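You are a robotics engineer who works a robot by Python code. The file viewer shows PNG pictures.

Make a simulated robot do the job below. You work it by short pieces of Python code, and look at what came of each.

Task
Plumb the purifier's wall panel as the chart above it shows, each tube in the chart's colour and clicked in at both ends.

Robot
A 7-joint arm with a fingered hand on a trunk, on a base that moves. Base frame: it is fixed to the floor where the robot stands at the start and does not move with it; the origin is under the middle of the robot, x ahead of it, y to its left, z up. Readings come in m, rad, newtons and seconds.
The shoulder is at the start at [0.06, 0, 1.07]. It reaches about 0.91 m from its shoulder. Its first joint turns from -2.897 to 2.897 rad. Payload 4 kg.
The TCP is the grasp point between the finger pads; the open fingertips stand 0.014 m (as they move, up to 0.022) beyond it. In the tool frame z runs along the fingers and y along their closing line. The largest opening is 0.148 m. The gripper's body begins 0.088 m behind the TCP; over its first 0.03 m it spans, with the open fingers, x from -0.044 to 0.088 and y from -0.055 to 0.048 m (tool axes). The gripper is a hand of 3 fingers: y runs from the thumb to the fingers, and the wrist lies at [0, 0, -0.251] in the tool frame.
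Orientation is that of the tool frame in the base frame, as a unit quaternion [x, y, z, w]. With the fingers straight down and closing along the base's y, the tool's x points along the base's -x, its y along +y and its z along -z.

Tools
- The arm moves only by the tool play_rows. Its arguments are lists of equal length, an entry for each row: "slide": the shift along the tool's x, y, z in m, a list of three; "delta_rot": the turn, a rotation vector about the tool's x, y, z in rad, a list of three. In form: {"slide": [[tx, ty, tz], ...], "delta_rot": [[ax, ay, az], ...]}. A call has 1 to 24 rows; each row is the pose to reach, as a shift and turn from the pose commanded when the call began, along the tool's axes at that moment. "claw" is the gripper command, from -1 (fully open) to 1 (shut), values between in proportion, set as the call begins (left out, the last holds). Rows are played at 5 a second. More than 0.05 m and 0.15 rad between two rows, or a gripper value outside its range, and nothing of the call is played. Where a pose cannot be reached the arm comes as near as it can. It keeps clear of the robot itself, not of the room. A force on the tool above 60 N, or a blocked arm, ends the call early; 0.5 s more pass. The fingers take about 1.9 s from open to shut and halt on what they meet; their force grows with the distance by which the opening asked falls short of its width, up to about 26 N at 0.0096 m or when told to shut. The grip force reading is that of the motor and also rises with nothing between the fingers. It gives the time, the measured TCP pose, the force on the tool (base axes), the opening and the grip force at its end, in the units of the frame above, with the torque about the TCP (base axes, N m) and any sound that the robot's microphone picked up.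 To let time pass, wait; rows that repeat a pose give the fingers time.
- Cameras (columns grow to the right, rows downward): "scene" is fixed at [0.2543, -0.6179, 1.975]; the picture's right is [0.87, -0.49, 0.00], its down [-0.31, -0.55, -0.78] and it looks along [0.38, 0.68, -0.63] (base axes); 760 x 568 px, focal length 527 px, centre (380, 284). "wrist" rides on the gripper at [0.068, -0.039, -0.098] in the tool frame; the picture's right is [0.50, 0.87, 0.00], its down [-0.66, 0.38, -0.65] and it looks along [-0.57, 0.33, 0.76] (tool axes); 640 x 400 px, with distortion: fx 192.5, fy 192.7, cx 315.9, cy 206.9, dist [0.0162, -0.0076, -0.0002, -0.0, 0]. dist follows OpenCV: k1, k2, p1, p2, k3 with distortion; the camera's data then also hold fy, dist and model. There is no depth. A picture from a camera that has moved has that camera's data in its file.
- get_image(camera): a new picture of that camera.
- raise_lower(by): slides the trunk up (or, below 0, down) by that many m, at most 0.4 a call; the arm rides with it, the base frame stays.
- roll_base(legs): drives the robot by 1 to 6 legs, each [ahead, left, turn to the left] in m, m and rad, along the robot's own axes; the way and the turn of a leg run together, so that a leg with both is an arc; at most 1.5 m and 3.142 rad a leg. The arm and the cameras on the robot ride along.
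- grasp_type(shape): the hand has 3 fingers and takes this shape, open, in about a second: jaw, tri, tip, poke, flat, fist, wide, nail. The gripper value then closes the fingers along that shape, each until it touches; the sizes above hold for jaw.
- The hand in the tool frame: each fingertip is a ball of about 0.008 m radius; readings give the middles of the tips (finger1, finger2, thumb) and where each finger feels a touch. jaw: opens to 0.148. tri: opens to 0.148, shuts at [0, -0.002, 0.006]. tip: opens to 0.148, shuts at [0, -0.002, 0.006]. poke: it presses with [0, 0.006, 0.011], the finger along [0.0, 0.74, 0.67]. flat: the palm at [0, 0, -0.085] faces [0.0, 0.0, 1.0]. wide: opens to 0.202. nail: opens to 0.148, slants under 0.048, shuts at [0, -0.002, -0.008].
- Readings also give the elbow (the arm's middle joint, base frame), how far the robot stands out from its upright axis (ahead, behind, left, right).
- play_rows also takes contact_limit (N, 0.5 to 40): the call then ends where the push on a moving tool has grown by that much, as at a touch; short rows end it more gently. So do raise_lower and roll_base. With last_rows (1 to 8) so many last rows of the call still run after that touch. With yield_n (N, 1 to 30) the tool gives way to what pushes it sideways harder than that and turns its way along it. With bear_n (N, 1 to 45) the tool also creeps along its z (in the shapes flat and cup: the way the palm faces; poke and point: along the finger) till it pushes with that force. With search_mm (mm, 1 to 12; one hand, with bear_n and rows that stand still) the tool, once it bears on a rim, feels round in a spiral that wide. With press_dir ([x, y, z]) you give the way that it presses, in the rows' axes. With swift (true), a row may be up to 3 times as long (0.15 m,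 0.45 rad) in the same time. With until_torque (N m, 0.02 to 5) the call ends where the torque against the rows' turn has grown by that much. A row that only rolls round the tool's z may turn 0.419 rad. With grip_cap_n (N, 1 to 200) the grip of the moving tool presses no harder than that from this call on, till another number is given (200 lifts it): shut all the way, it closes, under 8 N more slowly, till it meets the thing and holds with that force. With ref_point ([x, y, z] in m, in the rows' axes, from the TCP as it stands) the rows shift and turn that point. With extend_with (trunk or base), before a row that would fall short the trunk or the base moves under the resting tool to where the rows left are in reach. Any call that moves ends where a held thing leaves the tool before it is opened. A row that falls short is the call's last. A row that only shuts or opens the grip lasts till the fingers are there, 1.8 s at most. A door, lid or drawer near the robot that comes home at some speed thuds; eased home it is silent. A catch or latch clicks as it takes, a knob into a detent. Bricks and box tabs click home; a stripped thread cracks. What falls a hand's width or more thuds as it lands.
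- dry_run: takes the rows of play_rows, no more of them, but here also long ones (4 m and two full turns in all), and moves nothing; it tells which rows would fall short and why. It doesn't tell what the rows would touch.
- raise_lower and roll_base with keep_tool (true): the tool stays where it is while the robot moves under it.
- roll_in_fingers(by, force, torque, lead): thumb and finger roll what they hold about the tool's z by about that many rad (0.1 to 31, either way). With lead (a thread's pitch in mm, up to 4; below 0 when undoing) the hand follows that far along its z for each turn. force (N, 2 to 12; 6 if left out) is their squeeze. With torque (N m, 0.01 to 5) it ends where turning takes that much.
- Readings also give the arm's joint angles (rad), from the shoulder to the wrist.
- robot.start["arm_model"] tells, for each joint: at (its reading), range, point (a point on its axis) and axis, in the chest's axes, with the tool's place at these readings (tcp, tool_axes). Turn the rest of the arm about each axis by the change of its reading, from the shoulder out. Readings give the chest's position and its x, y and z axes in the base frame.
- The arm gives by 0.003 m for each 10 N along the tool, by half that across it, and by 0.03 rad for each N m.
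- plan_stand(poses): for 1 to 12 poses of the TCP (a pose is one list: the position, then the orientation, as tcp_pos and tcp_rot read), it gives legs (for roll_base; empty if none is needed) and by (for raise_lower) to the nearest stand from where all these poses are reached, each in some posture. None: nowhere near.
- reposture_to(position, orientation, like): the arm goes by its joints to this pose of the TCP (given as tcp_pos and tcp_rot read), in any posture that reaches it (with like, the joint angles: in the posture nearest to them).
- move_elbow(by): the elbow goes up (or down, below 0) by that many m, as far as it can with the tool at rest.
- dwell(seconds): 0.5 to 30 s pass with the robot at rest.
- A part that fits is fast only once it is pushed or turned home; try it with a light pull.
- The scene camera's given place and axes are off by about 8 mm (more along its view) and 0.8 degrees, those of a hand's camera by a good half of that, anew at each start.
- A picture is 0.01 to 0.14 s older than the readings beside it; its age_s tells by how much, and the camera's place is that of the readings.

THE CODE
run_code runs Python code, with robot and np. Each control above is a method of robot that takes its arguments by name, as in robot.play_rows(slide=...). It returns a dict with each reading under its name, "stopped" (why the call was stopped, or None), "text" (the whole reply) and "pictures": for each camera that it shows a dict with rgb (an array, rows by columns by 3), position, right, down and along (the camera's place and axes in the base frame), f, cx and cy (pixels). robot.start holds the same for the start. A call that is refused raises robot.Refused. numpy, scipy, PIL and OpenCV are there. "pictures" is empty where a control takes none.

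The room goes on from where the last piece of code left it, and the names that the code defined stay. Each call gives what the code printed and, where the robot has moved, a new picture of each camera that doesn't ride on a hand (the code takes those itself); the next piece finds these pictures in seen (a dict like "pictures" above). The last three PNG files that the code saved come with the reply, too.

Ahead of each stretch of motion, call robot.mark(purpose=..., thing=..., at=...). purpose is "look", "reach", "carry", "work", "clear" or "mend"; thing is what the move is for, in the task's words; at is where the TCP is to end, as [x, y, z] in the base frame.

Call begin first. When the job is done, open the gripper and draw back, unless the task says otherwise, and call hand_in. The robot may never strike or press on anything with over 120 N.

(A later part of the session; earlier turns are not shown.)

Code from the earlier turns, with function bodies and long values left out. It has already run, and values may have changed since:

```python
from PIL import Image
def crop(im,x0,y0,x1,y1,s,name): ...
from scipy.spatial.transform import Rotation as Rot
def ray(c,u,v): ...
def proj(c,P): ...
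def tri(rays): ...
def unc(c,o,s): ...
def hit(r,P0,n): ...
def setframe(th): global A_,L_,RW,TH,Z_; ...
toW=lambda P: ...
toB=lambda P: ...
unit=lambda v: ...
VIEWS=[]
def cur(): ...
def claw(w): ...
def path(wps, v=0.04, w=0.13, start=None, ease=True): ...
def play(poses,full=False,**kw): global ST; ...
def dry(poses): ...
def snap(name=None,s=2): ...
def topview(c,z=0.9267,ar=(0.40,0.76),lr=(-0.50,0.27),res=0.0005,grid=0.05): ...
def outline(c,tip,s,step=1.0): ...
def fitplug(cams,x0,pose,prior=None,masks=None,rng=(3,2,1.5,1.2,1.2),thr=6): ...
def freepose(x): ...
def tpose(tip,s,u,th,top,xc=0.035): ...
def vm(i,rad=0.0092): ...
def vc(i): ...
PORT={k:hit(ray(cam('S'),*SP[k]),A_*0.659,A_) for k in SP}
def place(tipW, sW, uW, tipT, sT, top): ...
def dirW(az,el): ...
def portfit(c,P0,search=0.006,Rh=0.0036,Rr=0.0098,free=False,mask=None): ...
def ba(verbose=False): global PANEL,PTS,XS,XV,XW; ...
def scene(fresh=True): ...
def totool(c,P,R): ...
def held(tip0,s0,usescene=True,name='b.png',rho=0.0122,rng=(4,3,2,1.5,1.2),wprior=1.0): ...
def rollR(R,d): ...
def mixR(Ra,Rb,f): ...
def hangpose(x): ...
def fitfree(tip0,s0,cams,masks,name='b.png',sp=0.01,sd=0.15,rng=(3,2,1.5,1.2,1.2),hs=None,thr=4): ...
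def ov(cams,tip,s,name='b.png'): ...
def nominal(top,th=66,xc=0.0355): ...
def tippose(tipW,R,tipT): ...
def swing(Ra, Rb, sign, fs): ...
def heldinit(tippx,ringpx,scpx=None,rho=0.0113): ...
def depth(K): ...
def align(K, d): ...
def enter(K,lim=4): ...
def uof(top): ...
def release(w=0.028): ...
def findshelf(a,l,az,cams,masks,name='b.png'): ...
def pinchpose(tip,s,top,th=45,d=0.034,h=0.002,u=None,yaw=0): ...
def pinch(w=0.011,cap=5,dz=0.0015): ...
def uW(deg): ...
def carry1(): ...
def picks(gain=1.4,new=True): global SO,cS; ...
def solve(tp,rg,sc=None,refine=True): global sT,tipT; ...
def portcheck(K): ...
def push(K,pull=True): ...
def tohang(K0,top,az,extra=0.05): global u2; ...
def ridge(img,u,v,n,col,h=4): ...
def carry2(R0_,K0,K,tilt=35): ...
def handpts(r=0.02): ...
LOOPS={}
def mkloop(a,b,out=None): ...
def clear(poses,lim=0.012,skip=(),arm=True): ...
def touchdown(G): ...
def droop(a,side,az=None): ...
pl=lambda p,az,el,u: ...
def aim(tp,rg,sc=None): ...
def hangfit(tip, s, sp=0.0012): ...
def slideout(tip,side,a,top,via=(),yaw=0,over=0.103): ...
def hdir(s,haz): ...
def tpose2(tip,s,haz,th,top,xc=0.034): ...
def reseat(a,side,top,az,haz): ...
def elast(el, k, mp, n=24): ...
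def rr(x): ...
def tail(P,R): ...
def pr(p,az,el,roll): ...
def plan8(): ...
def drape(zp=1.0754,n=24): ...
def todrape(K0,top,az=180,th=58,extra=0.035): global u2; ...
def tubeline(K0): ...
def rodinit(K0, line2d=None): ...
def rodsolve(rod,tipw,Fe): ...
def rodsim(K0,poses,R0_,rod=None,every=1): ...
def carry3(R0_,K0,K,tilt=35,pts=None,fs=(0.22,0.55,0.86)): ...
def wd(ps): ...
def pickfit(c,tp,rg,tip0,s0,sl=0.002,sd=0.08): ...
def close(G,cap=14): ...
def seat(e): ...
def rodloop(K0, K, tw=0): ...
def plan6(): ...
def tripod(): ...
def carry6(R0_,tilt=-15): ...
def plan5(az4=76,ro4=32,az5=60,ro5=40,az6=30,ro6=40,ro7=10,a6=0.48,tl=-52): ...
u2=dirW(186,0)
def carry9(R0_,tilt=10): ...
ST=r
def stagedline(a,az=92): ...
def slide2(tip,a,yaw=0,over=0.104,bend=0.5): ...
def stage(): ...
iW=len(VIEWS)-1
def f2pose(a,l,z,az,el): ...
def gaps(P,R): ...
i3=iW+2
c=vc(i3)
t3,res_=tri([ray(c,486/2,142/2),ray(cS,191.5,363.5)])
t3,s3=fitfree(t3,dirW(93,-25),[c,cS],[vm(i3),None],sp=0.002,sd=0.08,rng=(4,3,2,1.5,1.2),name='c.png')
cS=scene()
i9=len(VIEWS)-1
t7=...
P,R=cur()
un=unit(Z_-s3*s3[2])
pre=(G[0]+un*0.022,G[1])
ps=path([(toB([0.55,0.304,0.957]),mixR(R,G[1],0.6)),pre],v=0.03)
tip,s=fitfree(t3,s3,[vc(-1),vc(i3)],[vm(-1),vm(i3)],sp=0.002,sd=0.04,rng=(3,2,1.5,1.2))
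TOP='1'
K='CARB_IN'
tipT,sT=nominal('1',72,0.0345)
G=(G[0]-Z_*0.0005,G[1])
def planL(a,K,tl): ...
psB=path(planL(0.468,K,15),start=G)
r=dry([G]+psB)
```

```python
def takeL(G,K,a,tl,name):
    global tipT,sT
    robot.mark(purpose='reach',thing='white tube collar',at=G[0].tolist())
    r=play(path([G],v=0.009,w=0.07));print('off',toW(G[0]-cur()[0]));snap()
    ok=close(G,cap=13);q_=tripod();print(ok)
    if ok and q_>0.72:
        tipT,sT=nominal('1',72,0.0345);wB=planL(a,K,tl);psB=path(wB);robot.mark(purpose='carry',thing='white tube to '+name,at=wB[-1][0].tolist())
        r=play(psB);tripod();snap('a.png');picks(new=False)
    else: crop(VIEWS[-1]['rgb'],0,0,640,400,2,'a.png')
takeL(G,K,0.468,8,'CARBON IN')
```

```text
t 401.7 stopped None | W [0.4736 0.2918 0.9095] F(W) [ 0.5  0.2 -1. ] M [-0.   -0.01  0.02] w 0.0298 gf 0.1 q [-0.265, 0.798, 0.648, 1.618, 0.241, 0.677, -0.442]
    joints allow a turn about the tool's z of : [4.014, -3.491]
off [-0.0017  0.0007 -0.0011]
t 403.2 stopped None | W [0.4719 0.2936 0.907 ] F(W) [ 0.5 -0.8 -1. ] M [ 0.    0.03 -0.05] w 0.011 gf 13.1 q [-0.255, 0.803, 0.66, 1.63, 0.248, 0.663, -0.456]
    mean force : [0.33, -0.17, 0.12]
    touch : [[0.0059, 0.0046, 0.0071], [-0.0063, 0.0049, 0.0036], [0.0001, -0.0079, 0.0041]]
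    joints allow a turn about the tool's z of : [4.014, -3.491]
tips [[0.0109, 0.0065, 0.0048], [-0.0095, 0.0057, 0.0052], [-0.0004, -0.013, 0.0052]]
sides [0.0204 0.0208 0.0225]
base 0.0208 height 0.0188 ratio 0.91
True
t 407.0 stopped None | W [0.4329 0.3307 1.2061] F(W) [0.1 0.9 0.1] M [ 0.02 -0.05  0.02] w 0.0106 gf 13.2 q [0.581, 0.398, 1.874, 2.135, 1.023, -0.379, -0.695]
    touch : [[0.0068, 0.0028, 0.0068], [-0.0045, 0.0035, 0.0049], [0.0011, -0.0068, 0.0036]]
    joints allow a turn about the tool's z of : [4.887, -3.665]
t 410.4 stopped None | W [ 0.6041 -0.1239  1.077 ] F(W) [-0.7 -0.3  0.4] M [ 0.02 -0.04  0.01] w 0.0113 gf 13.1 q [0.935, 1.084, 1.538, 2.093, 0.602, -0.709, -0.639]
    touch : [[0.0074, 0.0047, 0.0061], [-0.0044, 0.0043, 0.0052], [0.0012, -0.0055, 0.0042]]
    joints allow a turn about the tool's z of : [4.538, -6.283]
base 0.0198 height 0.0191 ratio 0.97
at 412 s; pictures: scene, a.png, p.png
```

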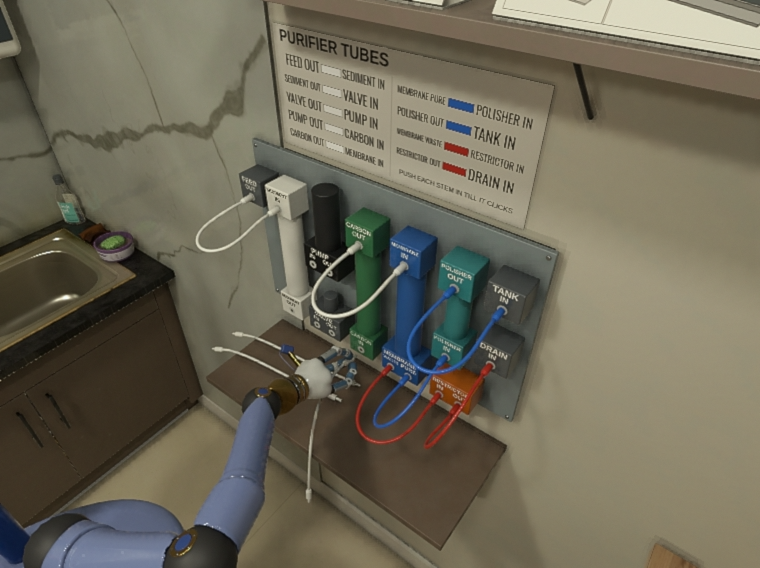

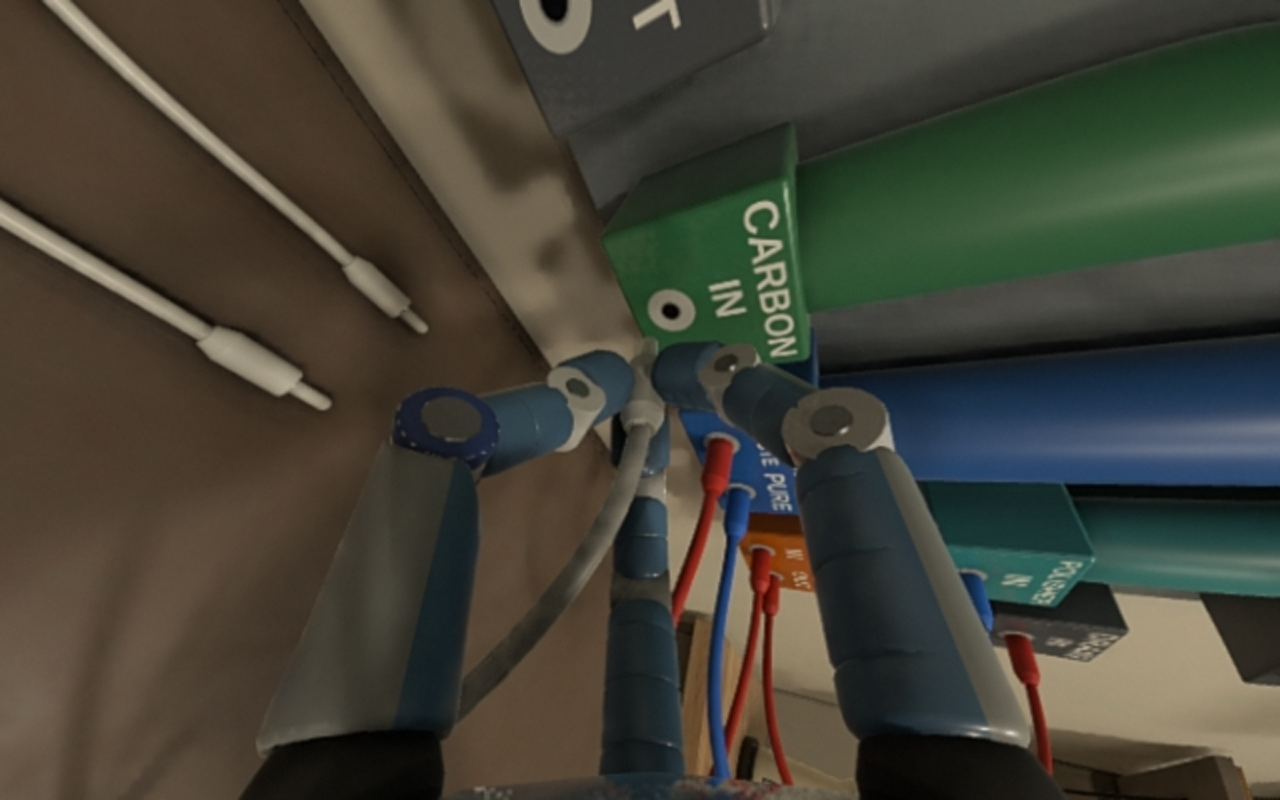

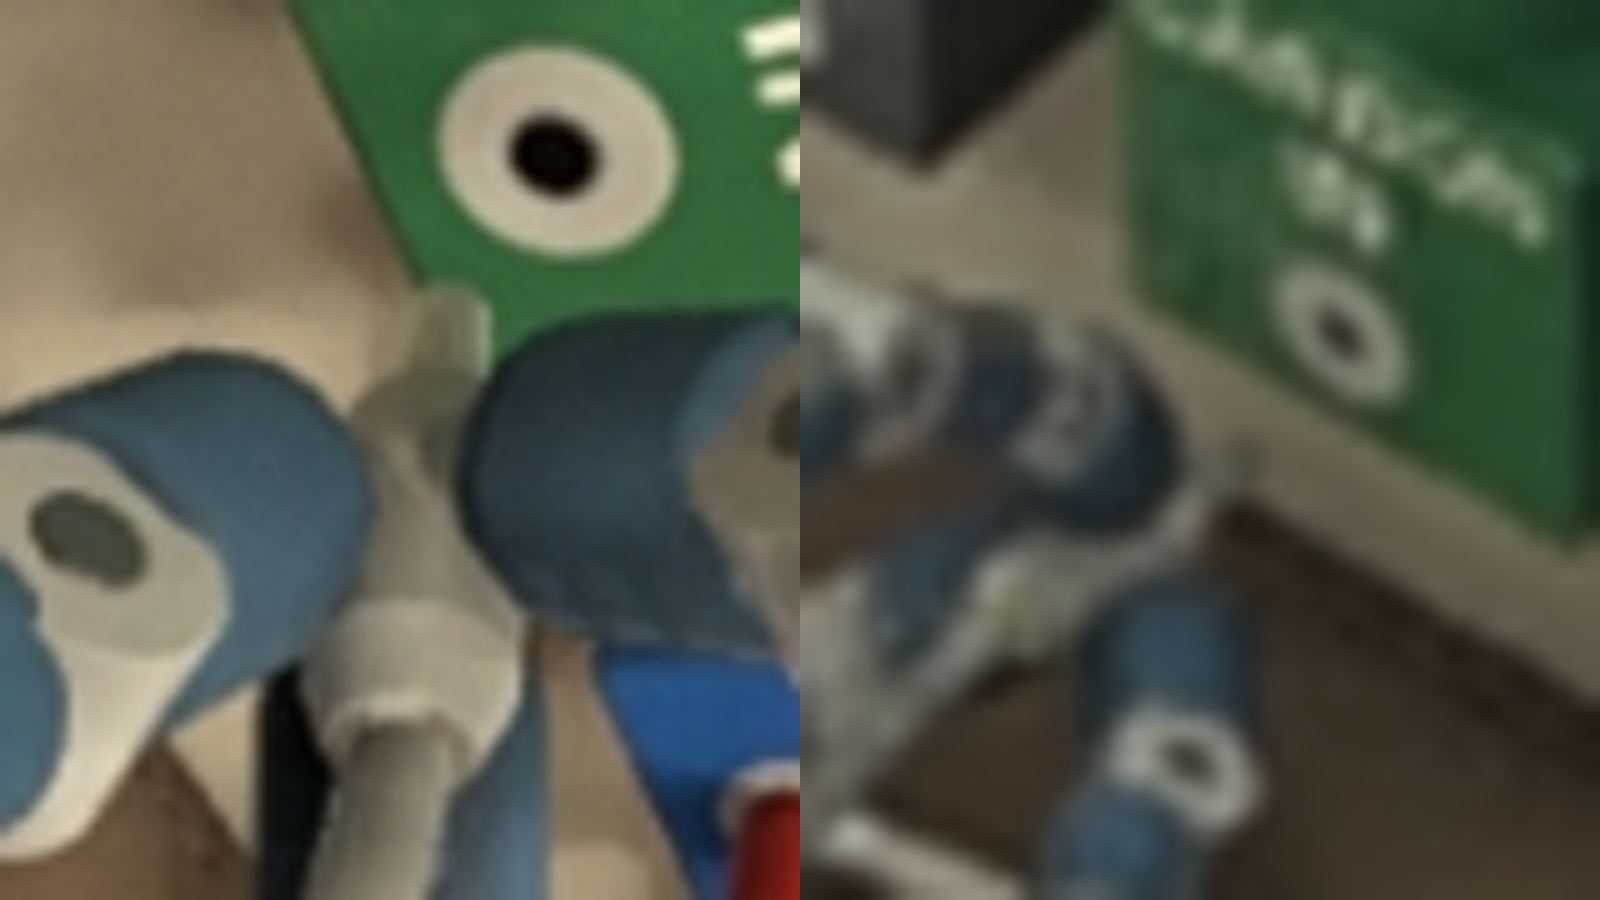

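```python
solve((449,316),(398,755),(1238,462));e=portcheck(K);print(tipT,sT)
```

```text
[-0.1  0.1 -0.   0.8 -0.2  0.  -0.1  0.2  0.6 -0.3]
init [0.0049 0.0022 0.0347] [0.0991 0.0505 0.9938]
fit n [65] rms 0.3 sd [0.0002 0.0001 0.0002 0.0057 0.004 ]
tipT [0.0051 0.0023 0.0343] sT [0.1059 0.0483 0.9932] theta 83.3 d [0.0118 0.0121 0.0123] ax [-0.0284 -0.0306 -0.0308]
  tip W [ 0.6384 -0.1241  1.0715] dir W [ 0.979  -0.0169 -0.203 ]
off [-0.0178 -0.001  -0.0041] dir [ 0.9786 -0.0199 -0.2049]
port seen off map [-0.     -0.0001  0.0006] 0.04
[0.005  0.0023 0.0345] [0.1025 0.0494 0.9935]
at 412 s; pictures: c.png, b.png
```

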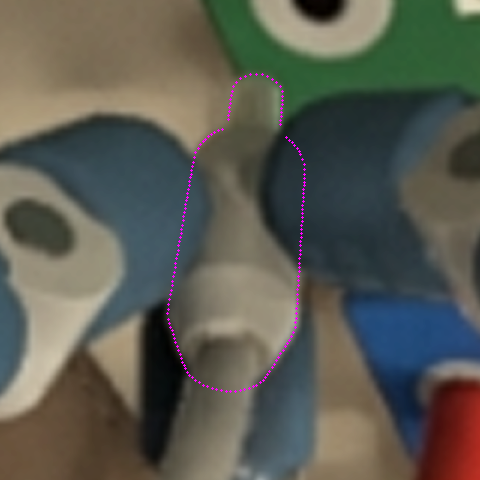

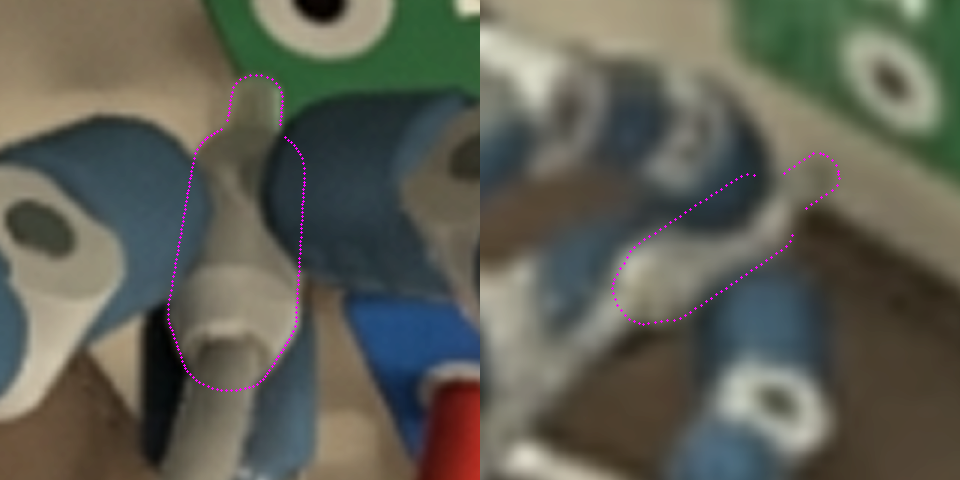

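```python
F=align(K,-0.005);clear([F,(F[0]+A_*0.021,F[1])],lim=0.015,skip=('CARB_OUT',))
def seat(e):
    if np.abs(e).max()<0.003:PORT[K]=PORT[K]+toB(e)*0.6
    r=enter(K);sn=False
    if depth(K)[0]>0.0028 and not r['stopped']: sn=push(K)
    snap('a.png')
    if not sn:picks(new=False)
    return sn
sn=seat(e);tripod()
```

```text
all clear
t 413.8 stopped None | W [ 0.6252 -0.1229  1.0753] F(W) [-1.8  0.2 -0.9] M [-0.02  0.01  0.01] w 0.0101 gf 13.4 q [0.899, 1.332, 1.524, 2.086, 0.185, -0.785, -0.553]
    touch : [[0.0066, 0.0041, 0.0061], [-0.005, 0.004, 0.0046], [0.0012, -0.0064, 0.0032]]
    joints allow a turn about the tool's z of : [4.538, -6.109]
depth [0.0038 0.0007 0.001 ]
t 415.4 stopped None | W [ 0.6374 -0.1241  1.0745] F(W) [-15.3   0.3  -1.8] M [-0.   -0.03 -0.02] w 0.0131 gf 12.0 q [0.86, 1.354, 1.524, 2.028, 0.194, -0.77, -0.583]
    touch : [[0.0058, 0.0047, 0.0049], [-0.0046, 0.004, 0.0041], [0.0008, -0.0063, 0.0039]]
    joints allow a turn about the tool's z of : [4.538, -6.109]
    heard : snap
depth [ 0.016  -0.0003  0.0002]
SNAP
t 416.6 stopped None | W [ 0.6348 -0.124   1.0743] F(W) [8.9 0.3 0.6] M [-0.01  0.   -0.03] w 0.0106 gf 13.3 q [0.876, 1.349, 1.527, 2.051, 0.192, -0.777, -0.578]
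    touch : [[0.0074, 0.0043, 0.0059], [-0.004, 0.0046, 0.0051], [0.0009, -0.0066, 0.0045]]
    joints allow a turn about the tool's z of : [4.538, -6.109]
pull depth [ 0.0134 -0.0003  0.0001]
base 0.0189 height 0.0191 ratio 1.01
at 417 s; pictures: scene, a.png
```

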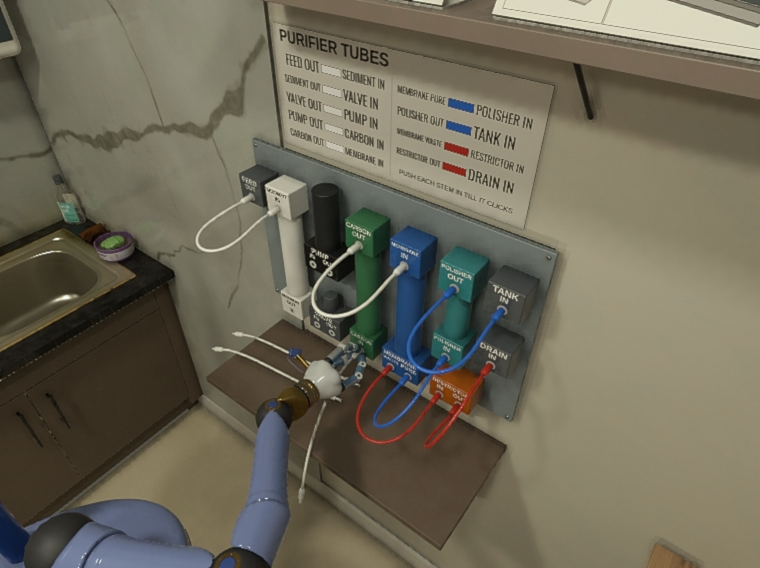

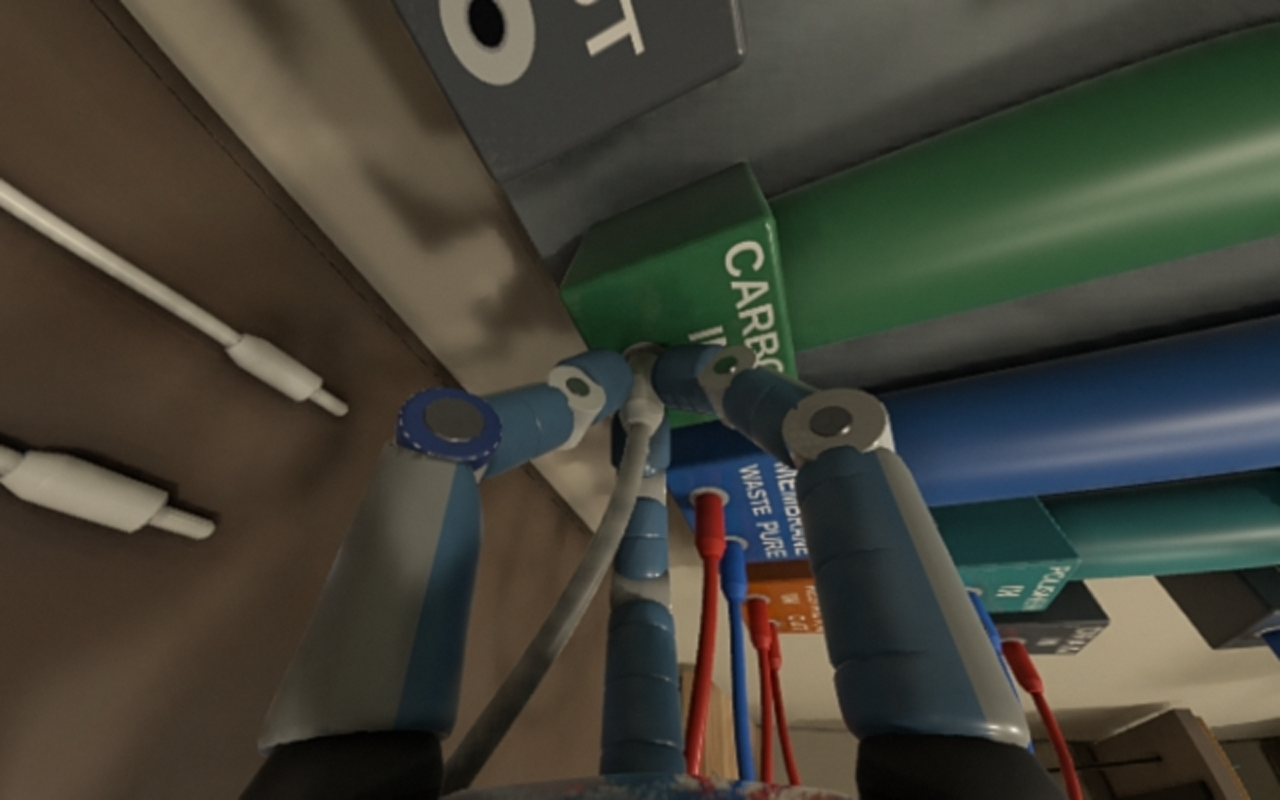

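```python
def hangfit(l0,name='b.png'):
    cS=scene();r0=toB([0.410,l0,0.828]);s0=unit(toB([-0.26,0,-0.965]))
    def pose(x):
        s=unit(s0+toB([x[3],x[4],0]));return r0+toB(x[:3])+0.046*s,s
    x=fitplug([cS],np.zeros(5),pose,lambda x:x/[0.003,0.01,0.002,0.03,0.05],[None],rng=(4,3,2,1.5,1.2),thr=4)
    t,s=pose(x);print('ring',toW(t-0.046*s),'dir',toW(s));ov([cS],t,s,name);return t,s
K0,K='CARB_IN','PUMP_OUT';tip,s=hangfit(-0.123)
def carryU(R0_,K0,K,tilt,side=0.10,fs=(0.22,0.52,0.85)):
    p0_,p1=toW(PORT[K0]),toW(PORT[K])
    F=place(PORT[K]-A_*0.014,A_,uW(tilt),tipT,sT,TOP);Rs=swing(R0_,F[1],1,fs)
    return [tippose(toB(p_),R_,tipT) for p_,R_ in zip(([0.39,p0_[1]+0.095,0.905],[0.47,p1[1]+side,(0.88+p1[2])/2+0.02],[0.585,p1[1]+0.04,p1[2]-0.025]),Rs)]+[F]
def reachH(tip,s,az,th=63):
    global u2
    P,R=cur();u=uof(TOP);u2=dirW(az,0);G2=tpose(tip,s,u2,th,'1',0.034);pre=(G2[0]+u2*0.028+Z_*0.012,G2[1]);l=toW(tip)[1]
    print('short',np.degrees(Rot.from_matrix(R.T@G2[1]).as_rotvec()).round(0))
    Rs=swing(R,G2[1],-1,(0.3,0.75))
    return [(P+unit(u+Z_)*0.036-A_*0.03,R),(toB([0.50,l,1.105]),Rs[0]),(toB([0.39,l+toW(u2)[1]*0.03,0.975]),Rs[1]),pre],G2
old=(tipT,sT)
wpsA,G2=reachH(tip,s,185);psA=path(wpsA);wd(psA);LOOPS['t']=tubeline(K0)[3:];clear(psA+[G2],lim=0.015);LOOPS.pop('t')
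tipT,sT=nominal('1',73,0.0345)
p2=path(carryU(G2[1],K0,K,-15),start=G2);wd(p2);Xs=rodsim(K0,p2,G2[1],every=3);clear(p2,arm=False,lim=0.025);r=dry(psA+[G2]+p2)
tipT,sT=old
```

```text
fit n [33] rms 0.65 sd [0.001  0.0013 0.002  0.0382 0.0339]
ring [ 0.4153 -0.1302  0.8282] dir [-0.0738  0.1021 -0.992 ]
short [  65.   60. -148.]
turn [  65.   60. -148.]
wrist-shoulder min 0.329 max 0.394
  near loop t [(23, 'f', 0.015), (24, 'f', 0.006), (25, 'f', 0.002), (26, 'f', 0.011)]
turn [-72. -37. 172.]
wrist-shoulder min 0.321 max 0.455
0 [ 0.412 -0.116  0.793] hand gap 0.016 p low over shelf 0.038 F/w 0.14 bend 11 twist 3 a min 0.408
3 [ 0.392 -0.063  0.856] hand gap 0.011 p low over shelf 0.115 F/w 0.35 bend 8 twist 3 a min 0.386
6 [ 0.392 -0.016  0.923] hand gap 0.013 p low over shelf 0.141 F/w 0.40 bend 10 twist -9 a min 0.380
9 [0.418 0.03  0.998] hand gap 0.015 p low over shelf 0.154 F/w 0.40 bend 11 twist -34 a min 0.392
12 [0.457 0.06  1.071] hand gap 0.018 p low over shelf 0.154 F/w 0.35 bend 12 twist -59 a min 0.412
15 [0.495 0.057 1.134] hand gap 0.020 p low over shelf 0.154 F/w 0.30 bend 12 twist -78 a min 0.426
18 [0.535 0.036 1.191] hand gap 0.022 p low over shelf 0.155 F/w 0.25 bend 11 twist -97 a min 0.442
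21 [0.577 0.008 1.235] hand gap 0.022 p low over shelf 0.156 F/w 0.22 bend 12 twist -108 a min 0.462
24 [ 0.62  -0.021  1.259] hand gap 0.021 p low over shelf 0.156 F/w 0.20 bend 12 twist -111 a min 0.484
26 [ 0.642 -0.037  1.266] hand gap 0.020 p low over shelf 0.156 F/w 0.21 bend 12 twist -110 a min 0.496
  all clear
54 rows; dry: every row is in reach
fingertips at the last pose, as now bent (base frame): [[0.575, 0.2, 1.277], [0.573, 0.194, 1.257], [0.565, 0.211, 1.263]]
at 417 s; pictures: scene, b.png
```

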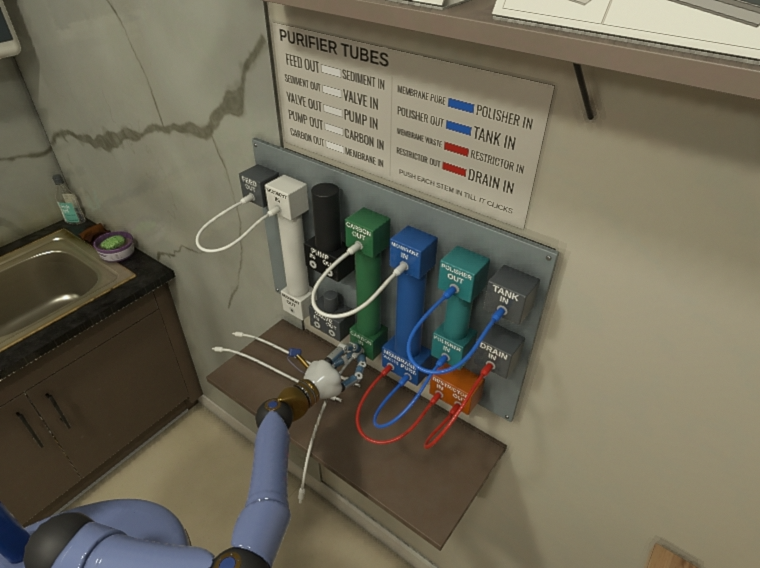

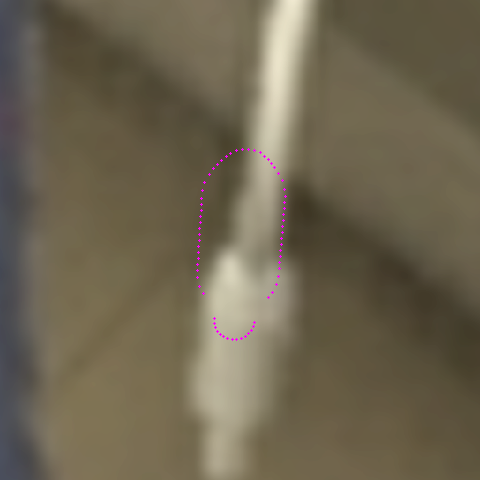

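```python
def hangfit(px,name='b.png'):
    cS=scene();r0=hit(ray(cS,*px),Z_*0.828,Z_);s0=unit(toB([-0.26,0,-0.965]));print('start',toW(r0))
    def pose(x):
        s=unit(s0+toB([x[3],x[4],0]));return r0+toB(x[:3])+0.046*s,s
    x=fitplug([cS],np.zeros(5),pose,lambda x:x/[0.002,0.002,0.0003,0.005,0.02],[None],rng=(2,1.5,1.2),thr=4)
    t,s=pose(x);print('ring',toW(t-0.046*s),'dir',toW(s));ov([cS],t,s,name);return t,s
cS=scene();m=proj(cS,outline(cS,tip,s,0.4)[0]).mean(0);px=m-16+np.array([248,250])/15;print(px)
tip,s=hangfit(px)
```

```text
[301.3513 487.4341]
start [ 0.4063 -0.1395  0.828 ]
fit n [60] rms 0.29 sd [0.0004 0.0004 0.0003 0.007  0.0118]
ring [ 0.4061 -0.1409  0.828 ] dir [-0.2641  0.0088 -0.9645]
at 417 s; pictures: b.png
```

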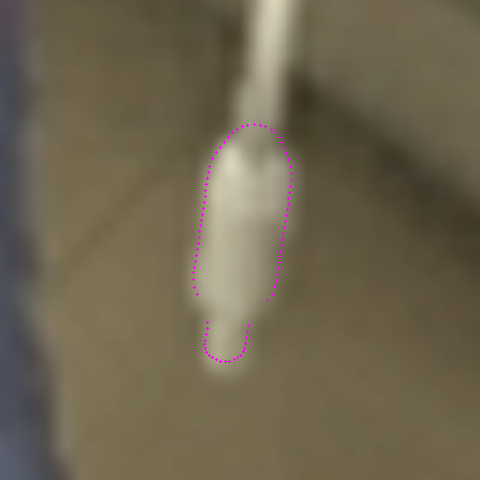

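```python
def goH(tip,s,az,name):
    P,R=cur();wpsA,G2=reachH(tip,s,az)
    robot.mark(purpose='clear',thing='white tube in '+name,at=wpsA[0][0].tolist())
    r=play([(P-A_*0.001*i,R) for i in(0,1,2)],claw=claw(0.026));print(ST['fingertips'])
    wpsA,G2=reachH(tip,s,az);psA=path(wpsA);clear(psA);robot.mark(purpose='reach',thing='free end of the white tube',at=G2[0].tolist())
    r=play(psA[:3])
    if not r['stopped']:r=play(psA[3:],claw=claw(0.034))
    snap('a.png');ov([vc(-1),scene()],tip,s,'c.png')
cH=cS
goH(tip,s,185,'CARBON IN')
```

```text
short [  81.   66. -143.]
turn [  81.   66. -143.]
t 419.7 stopped None | W [ 0.6291 -0.1252  1.0734] F(W) [-0.2 -0.  -1.1] M [ 0.02  0.   -0.02] w 0.0269 gf 0.0 q [0.888, 1.347, 1.525, 2.068, 0.188, -0.78, -0.571]
    joints allow a turn about the tool's z of : [4.538, -6.109]
[[0.0177, 0.0102, 0.006], [-0.0181, 0.0094, 0.0058], [0.0001, -0.0208, 0.0051]]
short [  81.   66. -143.]
turn [  81.   66. -143.]
  all clear
t 420.9 stopped None | W [ 0.5639 -0.1251  1.1088] F(W) [-0.1  0.7 -0.4] M [-0.05  0.02  0.  ] w 0.0269 gf 0.1 q [1.117, 1.23, 1.618, 2.248, 0.248, -0.646, -0.625]
    joints allow a turn about the tool's z of : [4.712, -4.014]
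t 426.2 stopped None | W [ 0.3732 -0.144   0.8354] F(W) [-0.4  0.1  0. ] M [0.   0.   0.02] w 0.0351 gf 0.1 q [0.962, 0.862, 1.15, 2.222, -1.223, 0.679, -1.573]
    joints allow a turn about the tool's z of : [6.283, -1.571]
at 426 s; pictures: scene, a.png, c.png
```

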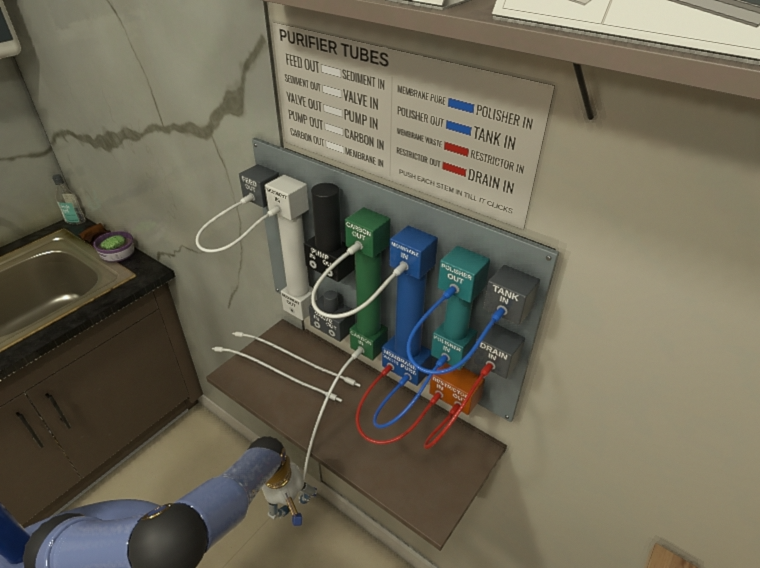

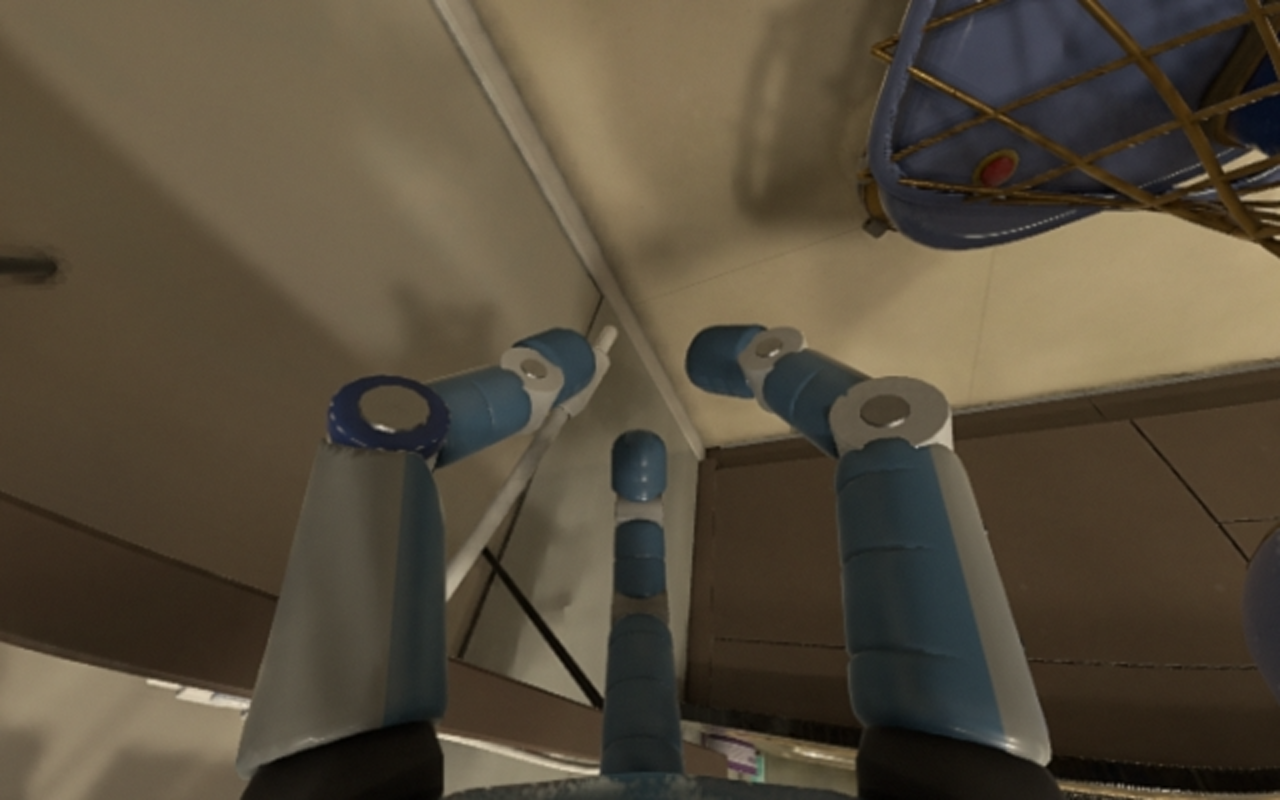

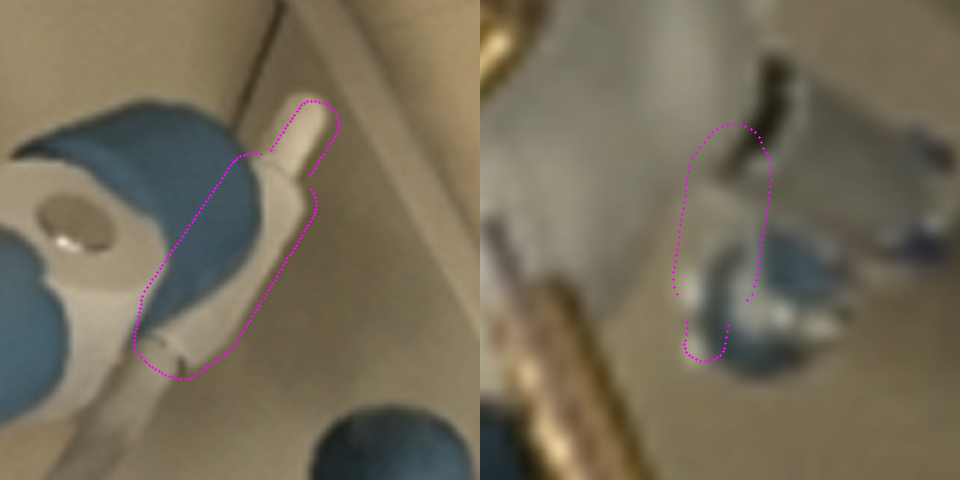

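```python
def takeH(tip,s,plan,name,th=63):
    global tipT,sT
    G=tpose(tip,s,u2,th,'1',0.034);G=(G[0]+A_*0.001,G[1]);ps=path([G],v=0.012,w=0.07);clear(ps,lim=0.012)
    r=play(ps);snap('a.png')
    t_,s_=fitfree(tip,s,[vc(-1)],[vm(-1)],sp=0.0008,sd=0.025,rng=(3,2,1.5,1.2))
    c_=toW(tpose(t_,s_,u2,th,'1',0.034)[0]-cur()[0]);c0=toW(G[0]-cur()[0]);print('corr',c_,c0)
    if np.abs(c_).max()>0.0045:return
    P,R=cur();ok=close((P+toB(c_*0.4+c0*0.4)+A_*0.0005,R),cap=13);q_=tripod();print(ok)
    if ok and q_>0.72:
        tipT,sT=nominal('1',74,0.0345);w2=plan(cur()[1]);p2=path(w2);wd(p2);clear(p2);rr_=dry(p2)
        if 'every row' in rr_['text']:
            robot.mark(purpose='carry',thing='white tube to '+name,at=w2[-1][0].tolist())
            r=play(p2);tripod();snap('a.png');picks(new=False)
    else: crop(VIEWS[-1]['rgb'],0,0,640,400,2,'a.png')
tip,s=fitfree(tip,s,[vc(-1),cH],[vm(-1,0.0105),None],sp=0.001,sd=0.015,rng=(3,2,1.5,1.2),name='c.png')
takeH(tip,s,lambda R_:carryU(R_,K0,K,-15),'PUMP OUT')
```

```text
fit n [73, 56] rms 0.44 sd [0.0002 0.0005 0.0007 0.0042 0.0102]
tip W [ 0.3954 -0.1419  0.7832] dir W [-0.2494 -0.0135 -0.9683]
  all clear
t 427.5 stopped None | W [ 0.404  -0.1418  0.822 ] F(W) [ 0.4  0.  -0.6] M [ 0.01  0.03 -0.01] w 0.0351 gf 0.1 q [0.848, 0.899, 1.08, 2.149, -1.286, 0.665, -1.51]
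    joints allow a turn about the tool's z of : [6.283, -1.571]
fit n [110] rms 0.27 sd [0.0001 0.0004 0.0006 0.006  0.0118]
tip W [ 0.3947 -0.1431  0.7853] dir W [-0.2186  0.0157 -0.9757]
corr [-0.0034 -0.0022  0.0023] [-0.0005  0.0002 -0.    ]
t 429.8 stopped None | W [ 0.4034 -0.1416  0.8215] F(W) [-0.  -0.1 -0.3] M [-0.02  0.01  0.02] w 0.0109 gf 12.4 q [0.853, 0.897, 1.084, 2.152, -1.283, 0.665, -1.511]
    mean force : [-0.15, 0.39, 0.03]
    touch : [[0.0075, 0.0027, 0.008], [-0.0063, 0.0015, 0.0049], [-0.0003, -0.0069, 0.0053]]
    joints allow a turn about the tool's z of : [6.283, -1.571]
tips [[0.0106, 0.0062, 0.0045], [-0.009, 0.0062, 0.0053], [0.0003, -0.0138, 0.0049]]
sides [0.0196 0.0221 0.0225]
base 0.0221 height 0.0180 ratio 0.82
True
turn [-92. -39. 166.]
wrist-shoulder min 0.370 max 0.455
  all clear
27 rows; dry: every row is in reach
fingertips at the last pose, as now bent (base frame): [[0.578, 0.203, 1.276], [0.576, 0.197, 1.259], [0.567, 0.216, 1.263]]
t 433.1 stopped None | W [0.4522 0.0305 1.1091] F(W) [-1.   0.3 -0.2] M [-0.01  0.04  0.  ] w 0.01 gf 13.4 q [1.223, 0.803, 1.765, 2.126, -0.124, 0.483, -0.653]
    touch : [[0.0052, 0.0022, 0.0071], [-0.0053, 0.0006, 0.005], [0.0001, -0.0091, 0.0046]]
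    joints allow a turn about the tool's z of : [4.712, -3.316]
t 436.4 stopped None | W [ 0.6039 -0.0354  1.2679] F(W) [-0.6  0.2  0.1] M [-0.01 -0.03  0.02] w 0.0103 gf 13.1 q [1.044, 0.241, 1.501, 1.861, 0.768, -0.059, 0.314]
    touch : [[0.0058, 0.0014, 0.0072], [-0.0059, 0.0004, 0.0051], [-0.0001, -0.0089, 0.0047]]
    joints allow a turn about the tool's z of : [4.189, -5.411]
base 0.0196 height 0.0183 ratio 0.93
at 437 s; pictures: scene, b.png, a.png, p.png
```

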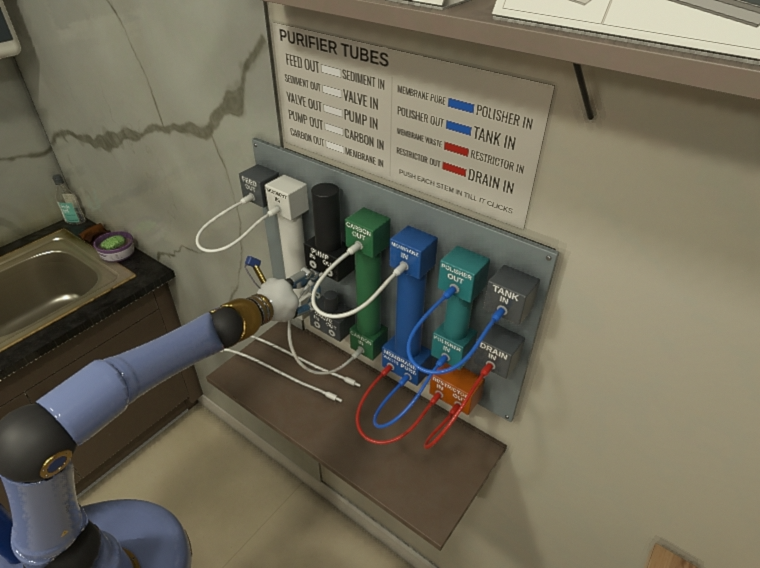

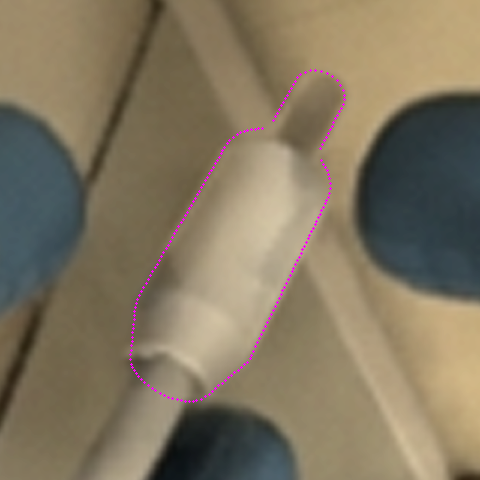

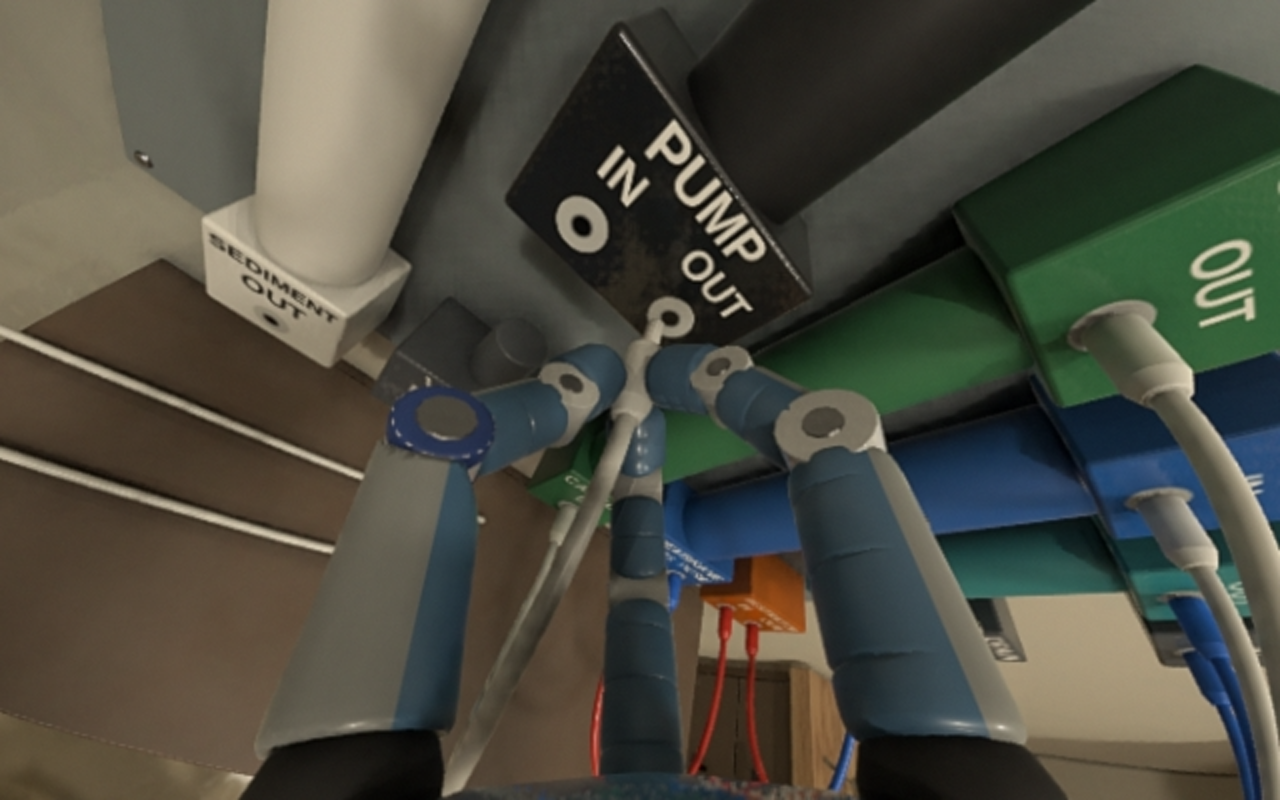

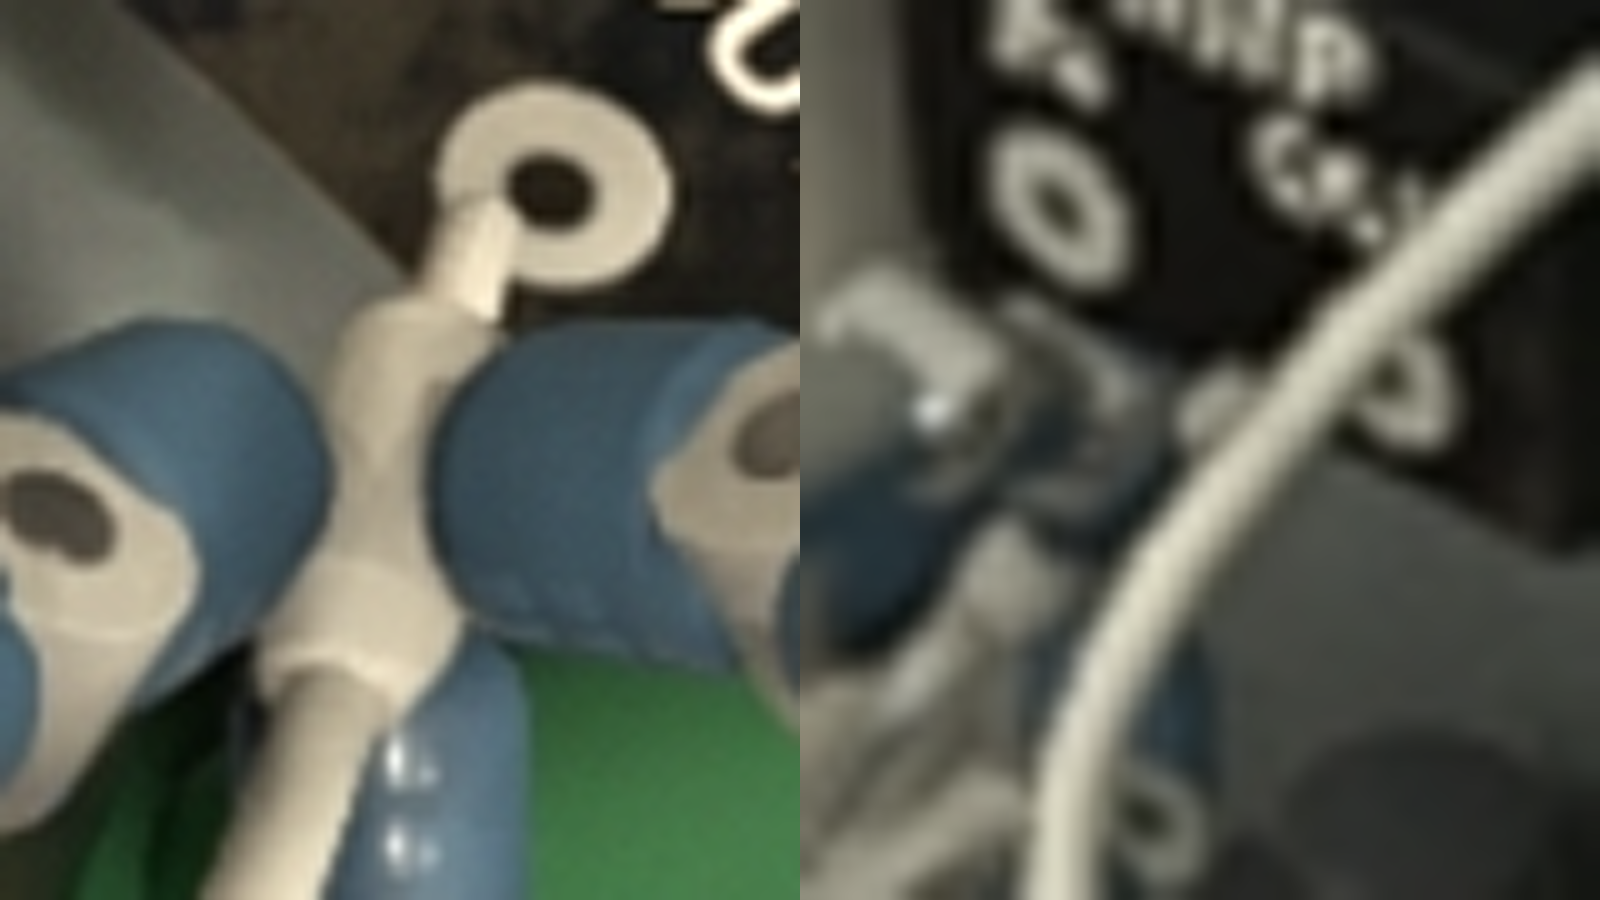

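```python
solve((485,225),(328,702),None);e=portcheck(K);print(tipT,sT)
e=toW(hit(ray(vc(-1),*unc((550,189),(280,140),10)),PORT[K],A_)-PORT[K]);print(e)
```

```text
[-0.  -0.   0.   0.3  0.  -0.  -0.  -0. ]
init [0.0111 0.002  0.0387] [0.3022 0.1096 0.9469]
fit n [72] rms 0.34 sd [0.0002 0.0001 0.0002 0.0067 0.0037]
tipT [0.0109 0.0018 0.0387] sT [0.2975 0.1071 0.9487] theta 71.6 d [0.0117 0.0116 0.0115] ax [-0.0319 -0.037  -0.0357]
  tip W [ 0.644  -0.0315  1.2683] dir W [0.9976 0.0444 0.0534]
off [-0.0123  0.0058  0.0028] dir [0.9975 0.0438 0.0561]
port seen off map [0.     0.     0.0014] 0.24
[0.011  0.0019 0.0387] [0.2999 0.1084 0.9478]
[0.     0.0018 0.0007]
at 437 s; pictures: c.png, b.png
```

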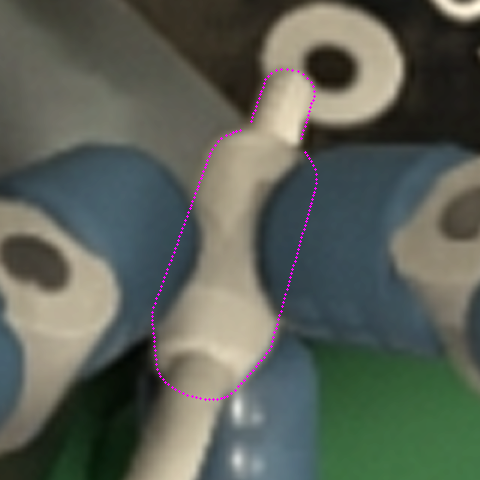

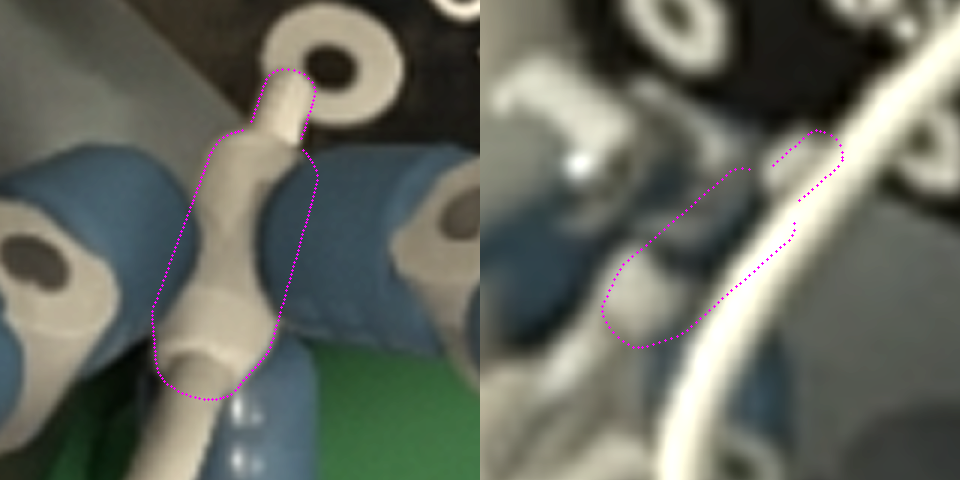

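```python
eIN=toW(hit(ray(vc(-1),*portfit(vc(-1),PORT['PUMP_IN'],0.003,mask=vm(-1,0.0105))[0]),PORT['PUMP_IN'],A_)-PORT['PUMP_IN']);print('PUMP IN off map',eIN)
sn=seat(e);tripod()
```

```text
PUMP IN off map [0.     0.0014 0.0009]
t 438.2 stopped None | W [ 0.6181 -0.0393  1.2661] F(W) [-0.5 -0.2 -0.3] M [ 0.02  0.04 -0.02] w 0.0109 gf 12.7 q [0.476, 0.12, 0.846, 1.773, 0.749, 0.052, 0.468]
    touch : [[0.0068, 0.001, 0.0072], [-0.0059, 0.0012, 0.0053], [-0.0003, -0.0084, 0.0047]]
    joints allow a turn about the tool's z of : [2.967, -5.411]
depth [ 0.002  -0.0009 -0.0015]
base 0.0205 height 0.0183 ratio 0.89
at 439 s; pictures: scene, a.png, p.png
```

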